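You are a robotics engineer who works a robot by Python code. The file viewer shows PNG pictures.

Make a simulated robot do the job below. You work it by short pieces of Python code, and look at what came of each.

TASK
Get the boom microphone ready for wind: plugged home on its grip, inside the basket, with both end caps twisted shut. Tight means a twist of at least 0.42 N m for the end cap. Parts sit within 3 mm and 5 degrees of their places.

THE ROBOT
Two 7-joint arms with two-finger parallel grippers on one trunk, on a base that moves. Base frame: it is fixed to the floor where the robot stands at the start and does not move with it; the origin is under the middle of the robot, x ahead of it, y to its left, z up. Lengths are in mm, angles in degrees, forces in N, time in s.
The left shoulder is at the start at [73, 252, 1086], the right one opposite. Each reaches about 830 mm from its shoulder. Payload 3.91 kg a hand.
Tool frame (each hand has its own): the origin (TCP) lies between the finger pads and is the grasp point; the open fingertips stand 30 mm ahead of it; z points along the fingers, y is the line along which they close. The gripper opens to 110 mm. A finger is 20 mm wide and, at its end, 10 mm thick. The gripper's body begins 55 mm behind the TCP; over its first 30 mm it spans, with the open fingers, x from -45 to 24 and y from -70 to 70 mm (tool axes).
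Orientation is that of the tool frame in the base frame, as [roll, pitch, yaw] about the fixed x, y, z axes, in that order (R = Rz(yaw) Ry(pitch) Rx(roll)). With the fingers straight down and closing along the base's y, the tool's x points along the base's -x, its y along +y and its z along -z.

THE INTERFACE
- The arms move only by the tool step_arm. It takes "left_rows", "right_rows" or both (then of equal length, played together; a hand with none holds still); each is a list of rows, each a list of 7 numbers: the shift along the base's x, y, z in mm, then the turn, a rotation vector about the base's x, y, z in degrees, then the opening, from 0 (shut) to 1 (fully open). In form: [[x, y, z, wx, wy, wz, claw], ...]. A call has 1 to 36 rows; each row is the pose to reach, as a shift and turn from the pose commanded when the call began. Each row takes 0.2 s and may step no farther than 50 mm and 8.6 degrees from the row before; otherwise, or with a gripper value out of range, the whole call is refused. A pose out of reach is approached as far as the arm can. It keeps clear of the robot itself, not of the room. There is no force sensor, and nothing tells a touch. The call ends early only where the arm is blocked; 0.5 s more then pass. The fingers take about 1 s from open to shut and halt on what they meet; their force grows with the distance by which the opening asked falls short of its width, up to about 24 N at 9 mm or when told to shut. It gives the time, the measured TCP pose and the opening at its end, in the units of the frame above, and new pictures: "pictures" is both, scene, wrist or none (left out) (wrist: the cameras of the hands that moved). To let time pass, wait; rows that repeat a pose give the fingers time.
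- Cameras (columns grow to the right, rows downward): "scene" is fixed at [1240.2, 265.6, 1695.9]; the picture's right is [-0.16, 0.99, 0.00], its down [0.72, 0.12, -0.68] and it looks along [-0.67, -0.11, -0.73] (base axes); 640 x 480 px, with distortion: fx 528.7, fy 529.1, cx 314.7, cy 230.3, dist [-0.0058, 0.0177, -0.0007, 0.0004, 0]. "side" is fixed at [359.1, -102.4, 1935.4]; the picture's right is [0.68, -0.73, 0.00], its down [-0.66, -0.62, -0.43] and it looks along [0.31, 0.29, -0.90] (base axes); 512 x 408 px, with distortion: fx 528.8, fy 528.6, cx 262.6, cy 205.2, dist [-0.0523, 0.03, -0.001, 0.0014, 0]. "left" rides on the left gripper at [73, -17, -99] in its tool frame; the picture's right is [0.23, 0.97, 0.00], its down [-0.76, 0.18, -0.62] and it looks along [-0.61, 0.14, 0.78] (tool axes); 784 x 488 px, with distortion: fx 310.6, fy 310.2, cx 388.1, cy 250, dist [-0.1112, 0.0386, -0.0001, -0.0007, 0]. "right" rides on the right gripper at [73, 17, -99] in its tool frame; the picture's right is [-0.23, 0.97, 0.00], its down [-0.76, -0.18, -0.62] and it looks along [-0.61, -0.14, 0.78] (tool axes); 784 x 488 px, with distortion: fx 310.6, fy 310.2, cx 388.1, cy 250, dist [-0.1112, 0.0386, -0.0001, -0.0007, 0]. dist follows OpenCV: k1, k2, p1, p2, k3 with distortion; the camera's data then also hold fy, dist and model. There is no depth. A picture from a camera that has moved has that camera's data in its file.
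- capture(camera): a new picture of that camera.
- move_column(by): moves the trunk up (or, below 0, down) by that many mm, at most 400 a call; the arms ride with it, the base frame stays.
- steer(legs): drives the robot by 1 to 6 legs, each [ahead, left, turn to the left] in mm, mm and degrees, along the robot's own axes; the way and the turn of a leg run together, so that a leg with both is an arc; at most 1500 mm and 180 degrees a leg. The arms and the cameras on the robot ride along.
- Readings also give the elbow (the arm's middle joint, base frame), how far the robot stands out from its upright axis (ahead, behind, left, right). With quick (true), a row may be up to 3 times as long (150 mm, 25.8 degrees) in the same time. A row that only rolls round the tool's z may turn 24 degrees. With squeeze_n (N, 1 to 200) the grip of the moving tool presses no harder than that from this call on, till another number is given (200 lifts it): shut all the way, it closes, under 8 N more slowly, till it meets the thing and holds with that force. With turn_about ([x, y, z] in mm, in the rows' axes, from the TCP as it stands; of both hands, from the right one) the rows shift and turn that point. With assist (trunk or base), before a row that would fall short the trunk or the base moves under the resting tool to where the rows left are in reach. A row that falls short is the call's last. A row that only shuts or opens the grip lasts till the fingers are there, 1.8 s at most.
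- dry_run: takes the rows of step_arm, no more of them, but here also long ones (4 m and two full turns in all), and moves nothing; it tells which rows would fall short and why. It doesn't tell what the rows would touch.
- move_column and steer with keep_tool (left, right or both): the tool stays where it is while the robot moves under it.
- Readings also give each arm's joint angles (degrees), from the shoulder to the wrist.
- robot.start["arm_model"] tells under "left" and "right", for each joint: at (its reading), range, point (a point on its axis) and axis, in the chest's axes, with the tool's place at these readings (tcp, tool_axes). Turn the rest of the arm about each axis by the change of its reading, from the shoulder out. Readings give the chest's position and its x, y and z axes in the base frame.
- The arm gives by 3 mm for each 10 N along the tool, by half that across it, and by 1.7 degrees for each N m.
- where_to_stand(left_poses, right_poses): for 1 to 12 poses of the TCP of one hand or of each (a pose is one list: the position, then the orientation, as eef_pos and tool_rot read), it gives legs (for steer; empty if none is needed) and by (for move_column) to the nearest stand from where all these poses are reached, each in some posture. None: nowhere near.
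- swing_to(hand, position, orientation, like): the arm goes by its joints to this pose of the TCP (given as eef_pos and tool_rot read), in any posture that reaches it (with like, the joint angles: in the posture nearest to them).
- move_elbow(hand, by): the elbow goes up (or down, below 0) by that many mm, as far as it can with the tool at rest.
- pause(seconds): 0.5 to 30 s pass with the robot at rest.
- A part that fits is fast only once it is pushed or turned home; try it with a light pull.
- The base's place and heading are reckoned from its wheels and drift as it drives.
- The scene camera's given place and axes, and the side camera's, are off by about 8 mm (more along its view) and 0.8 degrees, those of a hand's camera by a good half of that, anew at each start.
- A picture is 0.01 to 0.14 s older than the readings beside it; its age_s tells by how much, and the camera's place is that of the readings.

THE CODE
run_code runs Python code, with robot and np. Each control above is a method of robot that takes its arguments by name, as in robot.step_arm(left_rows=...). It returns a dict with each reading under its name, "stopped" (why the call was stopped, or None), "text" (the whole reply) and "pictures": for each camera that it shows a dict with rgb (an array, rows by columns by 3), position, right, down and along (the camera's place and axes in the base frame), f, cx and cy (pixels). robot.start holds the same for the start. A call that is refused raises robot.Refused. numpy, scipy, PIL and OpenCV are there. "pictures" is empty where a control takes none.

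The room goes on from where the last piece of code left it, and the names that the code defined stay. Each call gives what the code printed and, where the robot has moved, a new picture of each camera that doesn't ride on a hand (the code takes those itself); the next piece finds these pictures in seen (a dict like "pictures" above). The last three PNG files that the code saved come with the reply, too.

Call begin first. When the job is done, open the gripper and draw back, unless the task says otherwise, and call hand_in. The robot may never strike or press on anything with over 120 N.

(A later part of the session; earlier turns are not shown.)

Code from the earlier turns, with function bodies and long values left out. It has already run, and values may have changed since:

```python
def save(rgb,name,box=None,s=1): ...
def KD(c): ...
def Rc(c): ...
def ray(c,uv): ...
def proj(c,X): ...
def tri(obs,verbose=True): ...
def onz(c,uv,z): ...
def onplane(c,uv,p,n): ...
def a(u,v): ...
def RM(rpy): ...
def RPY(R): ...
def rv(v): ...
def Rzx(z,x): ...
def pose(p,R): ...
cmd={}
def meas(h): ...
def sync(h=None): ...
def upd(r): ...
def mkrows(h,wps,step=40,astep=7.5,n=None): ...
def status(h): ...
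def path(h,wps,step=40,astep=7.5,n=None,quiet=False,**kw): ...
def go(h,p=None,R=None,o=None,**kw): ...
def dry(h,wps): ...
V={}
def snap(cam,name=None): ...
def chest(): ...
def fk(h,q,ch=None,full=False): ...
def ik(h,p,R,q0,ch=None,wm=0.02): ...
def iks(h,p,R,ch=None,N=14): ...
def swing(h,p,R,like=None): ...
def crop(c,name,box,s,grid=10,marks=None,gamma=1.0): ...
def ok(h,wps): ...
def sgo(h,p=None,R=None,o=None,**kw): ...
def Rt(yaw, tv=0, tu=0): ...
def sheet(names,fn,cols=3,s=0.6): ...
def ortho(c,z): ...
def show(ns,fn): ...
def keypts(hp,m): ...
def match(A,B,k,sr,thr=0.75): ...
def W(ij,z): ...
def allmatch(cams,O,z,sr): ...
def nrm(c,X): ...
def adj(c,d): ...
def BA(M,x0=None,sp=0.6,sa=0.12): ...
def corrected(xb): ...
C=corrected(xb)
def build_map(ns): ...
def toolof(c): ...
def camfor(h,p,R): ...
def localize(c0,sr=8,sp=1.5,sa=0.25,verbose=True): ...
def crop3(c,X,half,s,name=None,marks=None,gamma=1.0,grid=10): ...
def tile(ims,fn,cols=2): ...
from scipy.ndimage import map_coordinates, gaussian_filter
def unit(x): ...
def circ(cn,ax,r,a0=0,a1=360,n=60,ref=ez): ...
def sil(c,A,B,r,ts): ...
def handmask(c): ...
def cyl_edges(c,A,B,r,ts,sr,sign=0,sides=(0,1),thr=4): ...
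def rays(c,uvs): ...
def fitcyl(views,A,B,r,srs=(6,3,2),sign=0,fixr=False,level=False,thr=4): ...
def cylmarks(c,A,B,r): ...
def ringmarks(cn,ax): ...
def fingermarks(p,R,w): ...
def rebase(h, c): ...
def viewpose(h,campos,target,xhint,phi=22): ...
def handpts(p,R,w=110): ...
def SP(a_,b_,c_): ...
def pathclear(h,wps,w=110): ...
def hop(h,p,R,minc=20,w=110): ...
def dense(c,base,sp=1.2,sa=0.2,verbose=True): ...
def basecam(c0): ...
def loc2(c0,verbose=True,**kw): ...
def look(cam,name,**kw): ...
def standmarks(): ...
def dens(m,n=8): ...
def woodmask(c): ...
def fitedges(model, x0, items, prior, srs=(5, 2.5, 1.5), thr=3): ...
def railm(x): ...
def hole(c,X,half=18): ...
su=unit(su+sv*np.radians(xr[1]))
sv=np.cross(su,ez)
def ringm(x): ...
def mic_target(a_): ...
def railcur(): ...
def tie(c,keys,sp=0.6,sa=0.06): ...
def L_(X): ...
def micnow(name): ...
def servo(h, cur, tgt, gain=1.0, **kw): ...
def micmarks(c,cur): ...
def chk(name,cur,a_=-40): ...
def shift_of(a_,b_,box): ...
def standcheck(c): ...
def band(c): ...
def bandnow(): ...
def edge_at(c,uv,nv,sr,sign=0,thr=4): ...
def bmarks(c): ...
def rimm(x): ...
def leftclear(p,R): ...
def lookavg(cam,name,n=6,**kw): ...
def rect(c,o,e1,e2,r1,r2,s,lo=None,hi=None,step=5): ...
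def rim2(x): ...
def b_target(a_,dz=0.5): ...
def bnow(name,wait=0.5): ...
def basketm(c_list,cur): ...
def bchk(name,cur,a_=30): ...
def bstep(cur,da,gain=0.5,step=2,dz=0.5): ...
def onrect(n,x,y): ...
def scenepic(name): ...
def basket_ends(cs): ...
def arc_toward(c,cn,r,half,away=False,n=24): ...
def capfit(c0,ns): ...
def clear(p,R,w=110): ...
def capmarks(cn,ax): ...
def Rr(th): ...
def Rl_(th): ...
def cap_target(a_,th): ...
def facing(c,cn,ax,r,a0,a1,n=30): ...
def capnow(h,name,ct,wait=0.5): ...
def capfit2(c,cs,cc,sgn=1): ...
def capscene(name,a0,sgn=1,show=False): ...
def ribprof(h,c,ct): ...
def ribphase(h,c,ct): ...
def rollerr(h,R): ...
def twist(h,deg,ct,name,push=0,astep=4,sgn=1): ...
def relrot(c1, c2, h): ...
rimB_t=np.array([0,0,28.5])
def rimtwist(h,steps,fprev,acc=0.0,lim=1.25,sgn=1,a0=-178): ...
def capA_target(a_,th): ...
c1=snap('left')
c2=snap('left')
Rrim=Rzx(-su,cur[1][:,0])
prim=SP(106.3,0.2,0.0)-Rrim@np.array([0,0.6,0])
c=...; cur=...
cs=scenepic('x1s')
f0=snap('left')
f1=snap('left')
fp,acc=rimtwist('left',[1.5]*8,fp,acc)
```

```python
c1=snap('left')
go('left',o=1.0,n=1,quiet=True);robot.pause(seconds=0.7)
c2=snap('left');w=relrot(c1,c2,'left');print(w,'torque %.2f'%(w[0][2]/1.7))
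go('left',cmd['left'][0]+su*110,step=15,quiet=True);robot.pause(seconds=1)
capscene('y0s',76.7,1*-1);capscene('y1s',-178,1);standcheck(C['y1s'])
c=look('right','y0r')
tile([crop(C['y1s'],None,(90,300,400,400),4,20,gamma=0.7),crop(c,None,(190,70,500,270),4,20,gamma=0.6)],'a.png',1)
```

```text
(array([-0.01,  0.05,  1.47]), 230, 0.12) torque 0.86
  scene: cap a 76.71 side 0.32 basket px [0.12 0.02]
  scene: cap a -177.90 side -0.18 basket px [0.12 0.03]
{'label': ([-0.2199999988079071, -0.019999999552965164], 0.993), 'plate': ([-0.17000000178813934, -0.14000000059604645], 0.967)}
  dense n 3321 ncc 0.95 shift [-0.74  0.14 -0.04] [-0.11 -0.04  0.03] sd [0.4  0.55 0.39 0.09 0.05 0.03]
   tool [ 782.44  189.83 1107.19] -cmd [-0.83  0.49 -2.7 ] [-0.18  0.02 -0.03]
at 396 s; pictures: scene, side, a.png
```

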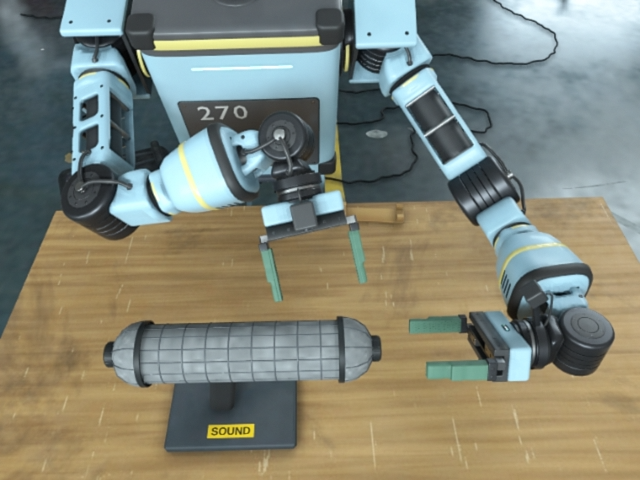

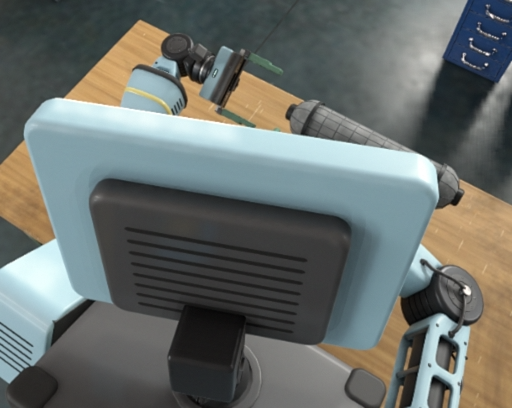

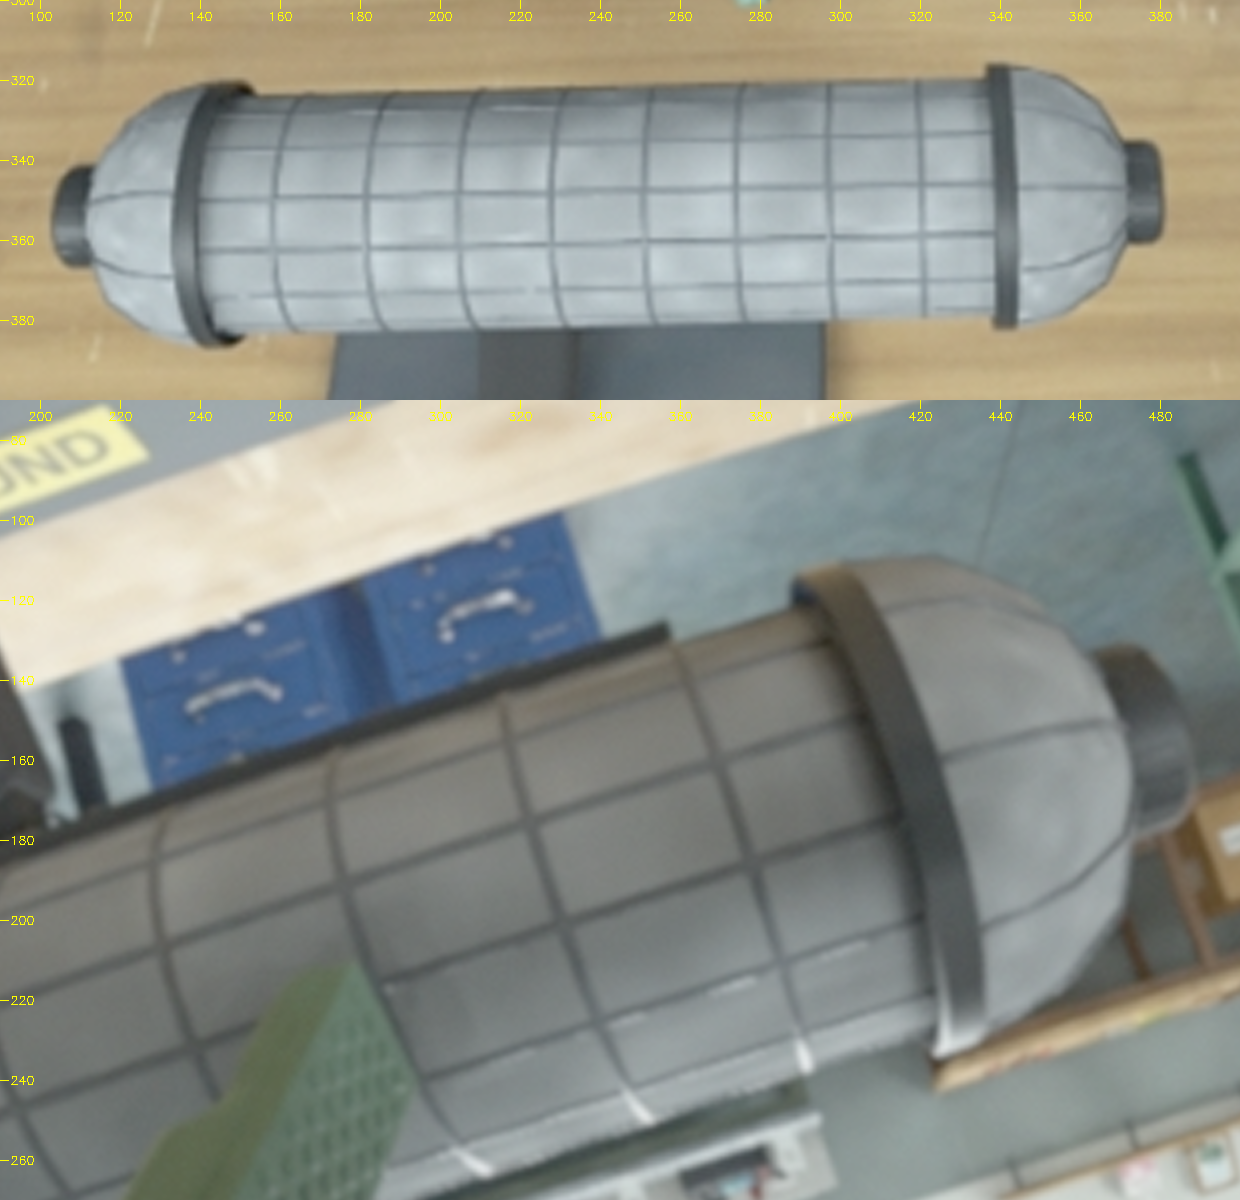

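```python
sgo('right',cmd['right'][0]-sv*60-su*230+[0,0,70],step=30,quiet=True)
sgo('left',cmd['left'][0]+su*60-sv*110+[0,0,70],step=30,quiet=True)
robot.pause(seconds=2)
capscene('z0s',76.7,-1);capscene('z1s',-178,1);standcheck(C['z1s'])
def ribang(cs,a0,sgn):
    g=np.log(np.asarray(cs['rgb']).astype(np.float32).mean(2)+5);t=np.arange(-50,50,0.25);pr=0
    for hh,rr in((12,43.3),(15,42.5),(18,41.5)):
        uv=proj(cs,facing(cs,SP(a0-sgn*hh,0,-.2),su*sgn,rr,-50,49.75,len(t)));s=map_coordinates(g,[uv[:,1],uv[:,0]],order=3);pr=pr+gaussian_filter(s,16)-gaussian_filter(s,3)
    ph=np.arange(-18,18,0.1);return ph[np.argmax([np.mean([np.interp(p+36*k,t,pr) for k in(-1,0,1) if abs(p+36*k)<44]) for p in ph])]
print('rear turned',(ribang(C['z1s'],-177.9,1)-ribang(C['q5s'],-177.9,1))%36+36,'front turned',(ribang(C['z1s'],76.7,-1)-ribang(C['v3s'],77.4,-1))%36+36)
print('rest',shift_of(V['s_scene'],C['z1s'],(335,215,410,226)))
save(C['z1s']['rgb'],'a.png',(80,180,440,470),3.3)
```

```text
scene: cap a 76.71 side 0.35 basket px [ 0.09 -0.06]
  scene: cap a -177.89 side -0.15 basket px [ 0.09 -0.05]
{'label': ([-0.23000000417232513, -0.009999999776482582], 0.993), 'plate': ([-0.1599999964237213, -0.11999999731779099], 0.959)}
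rear turned 59.79999999999983 front turned 61.19999999999985
rest None
at 401 s; pictures: scene, side, a.png
```

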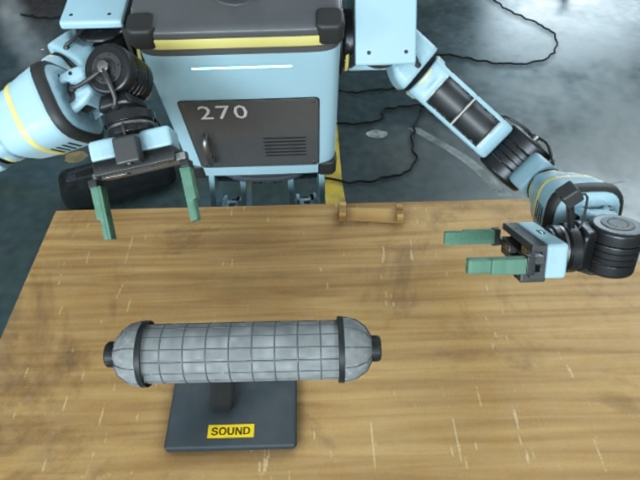

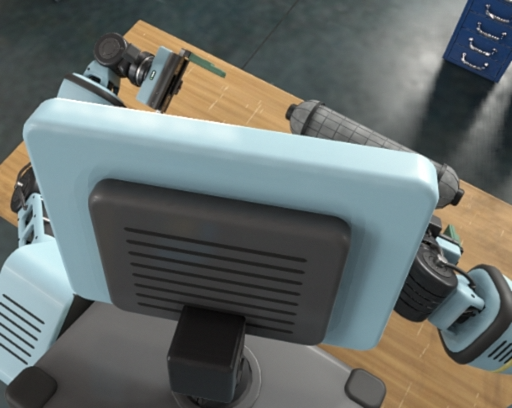

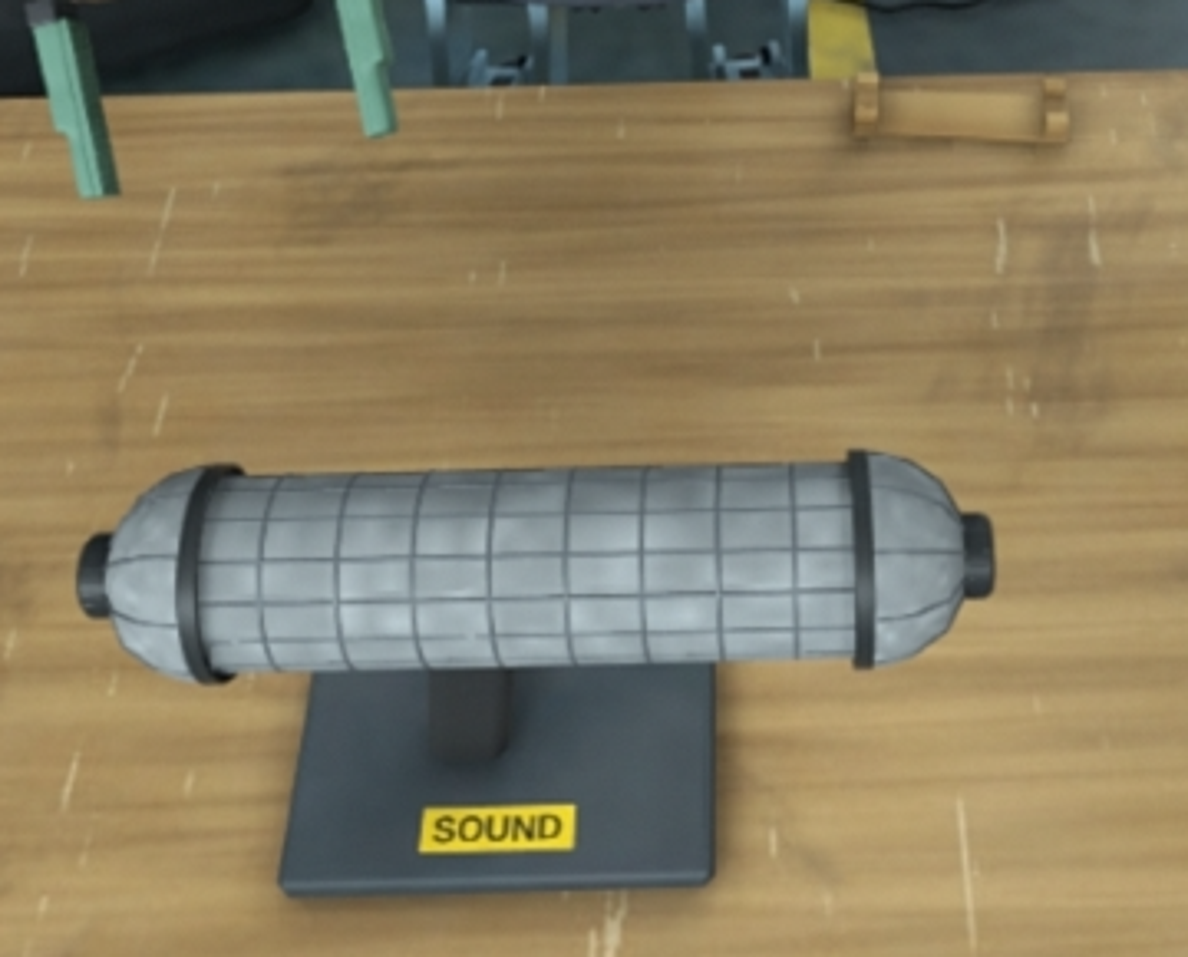

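Request:
hand_in()

```text
Handed in.
```

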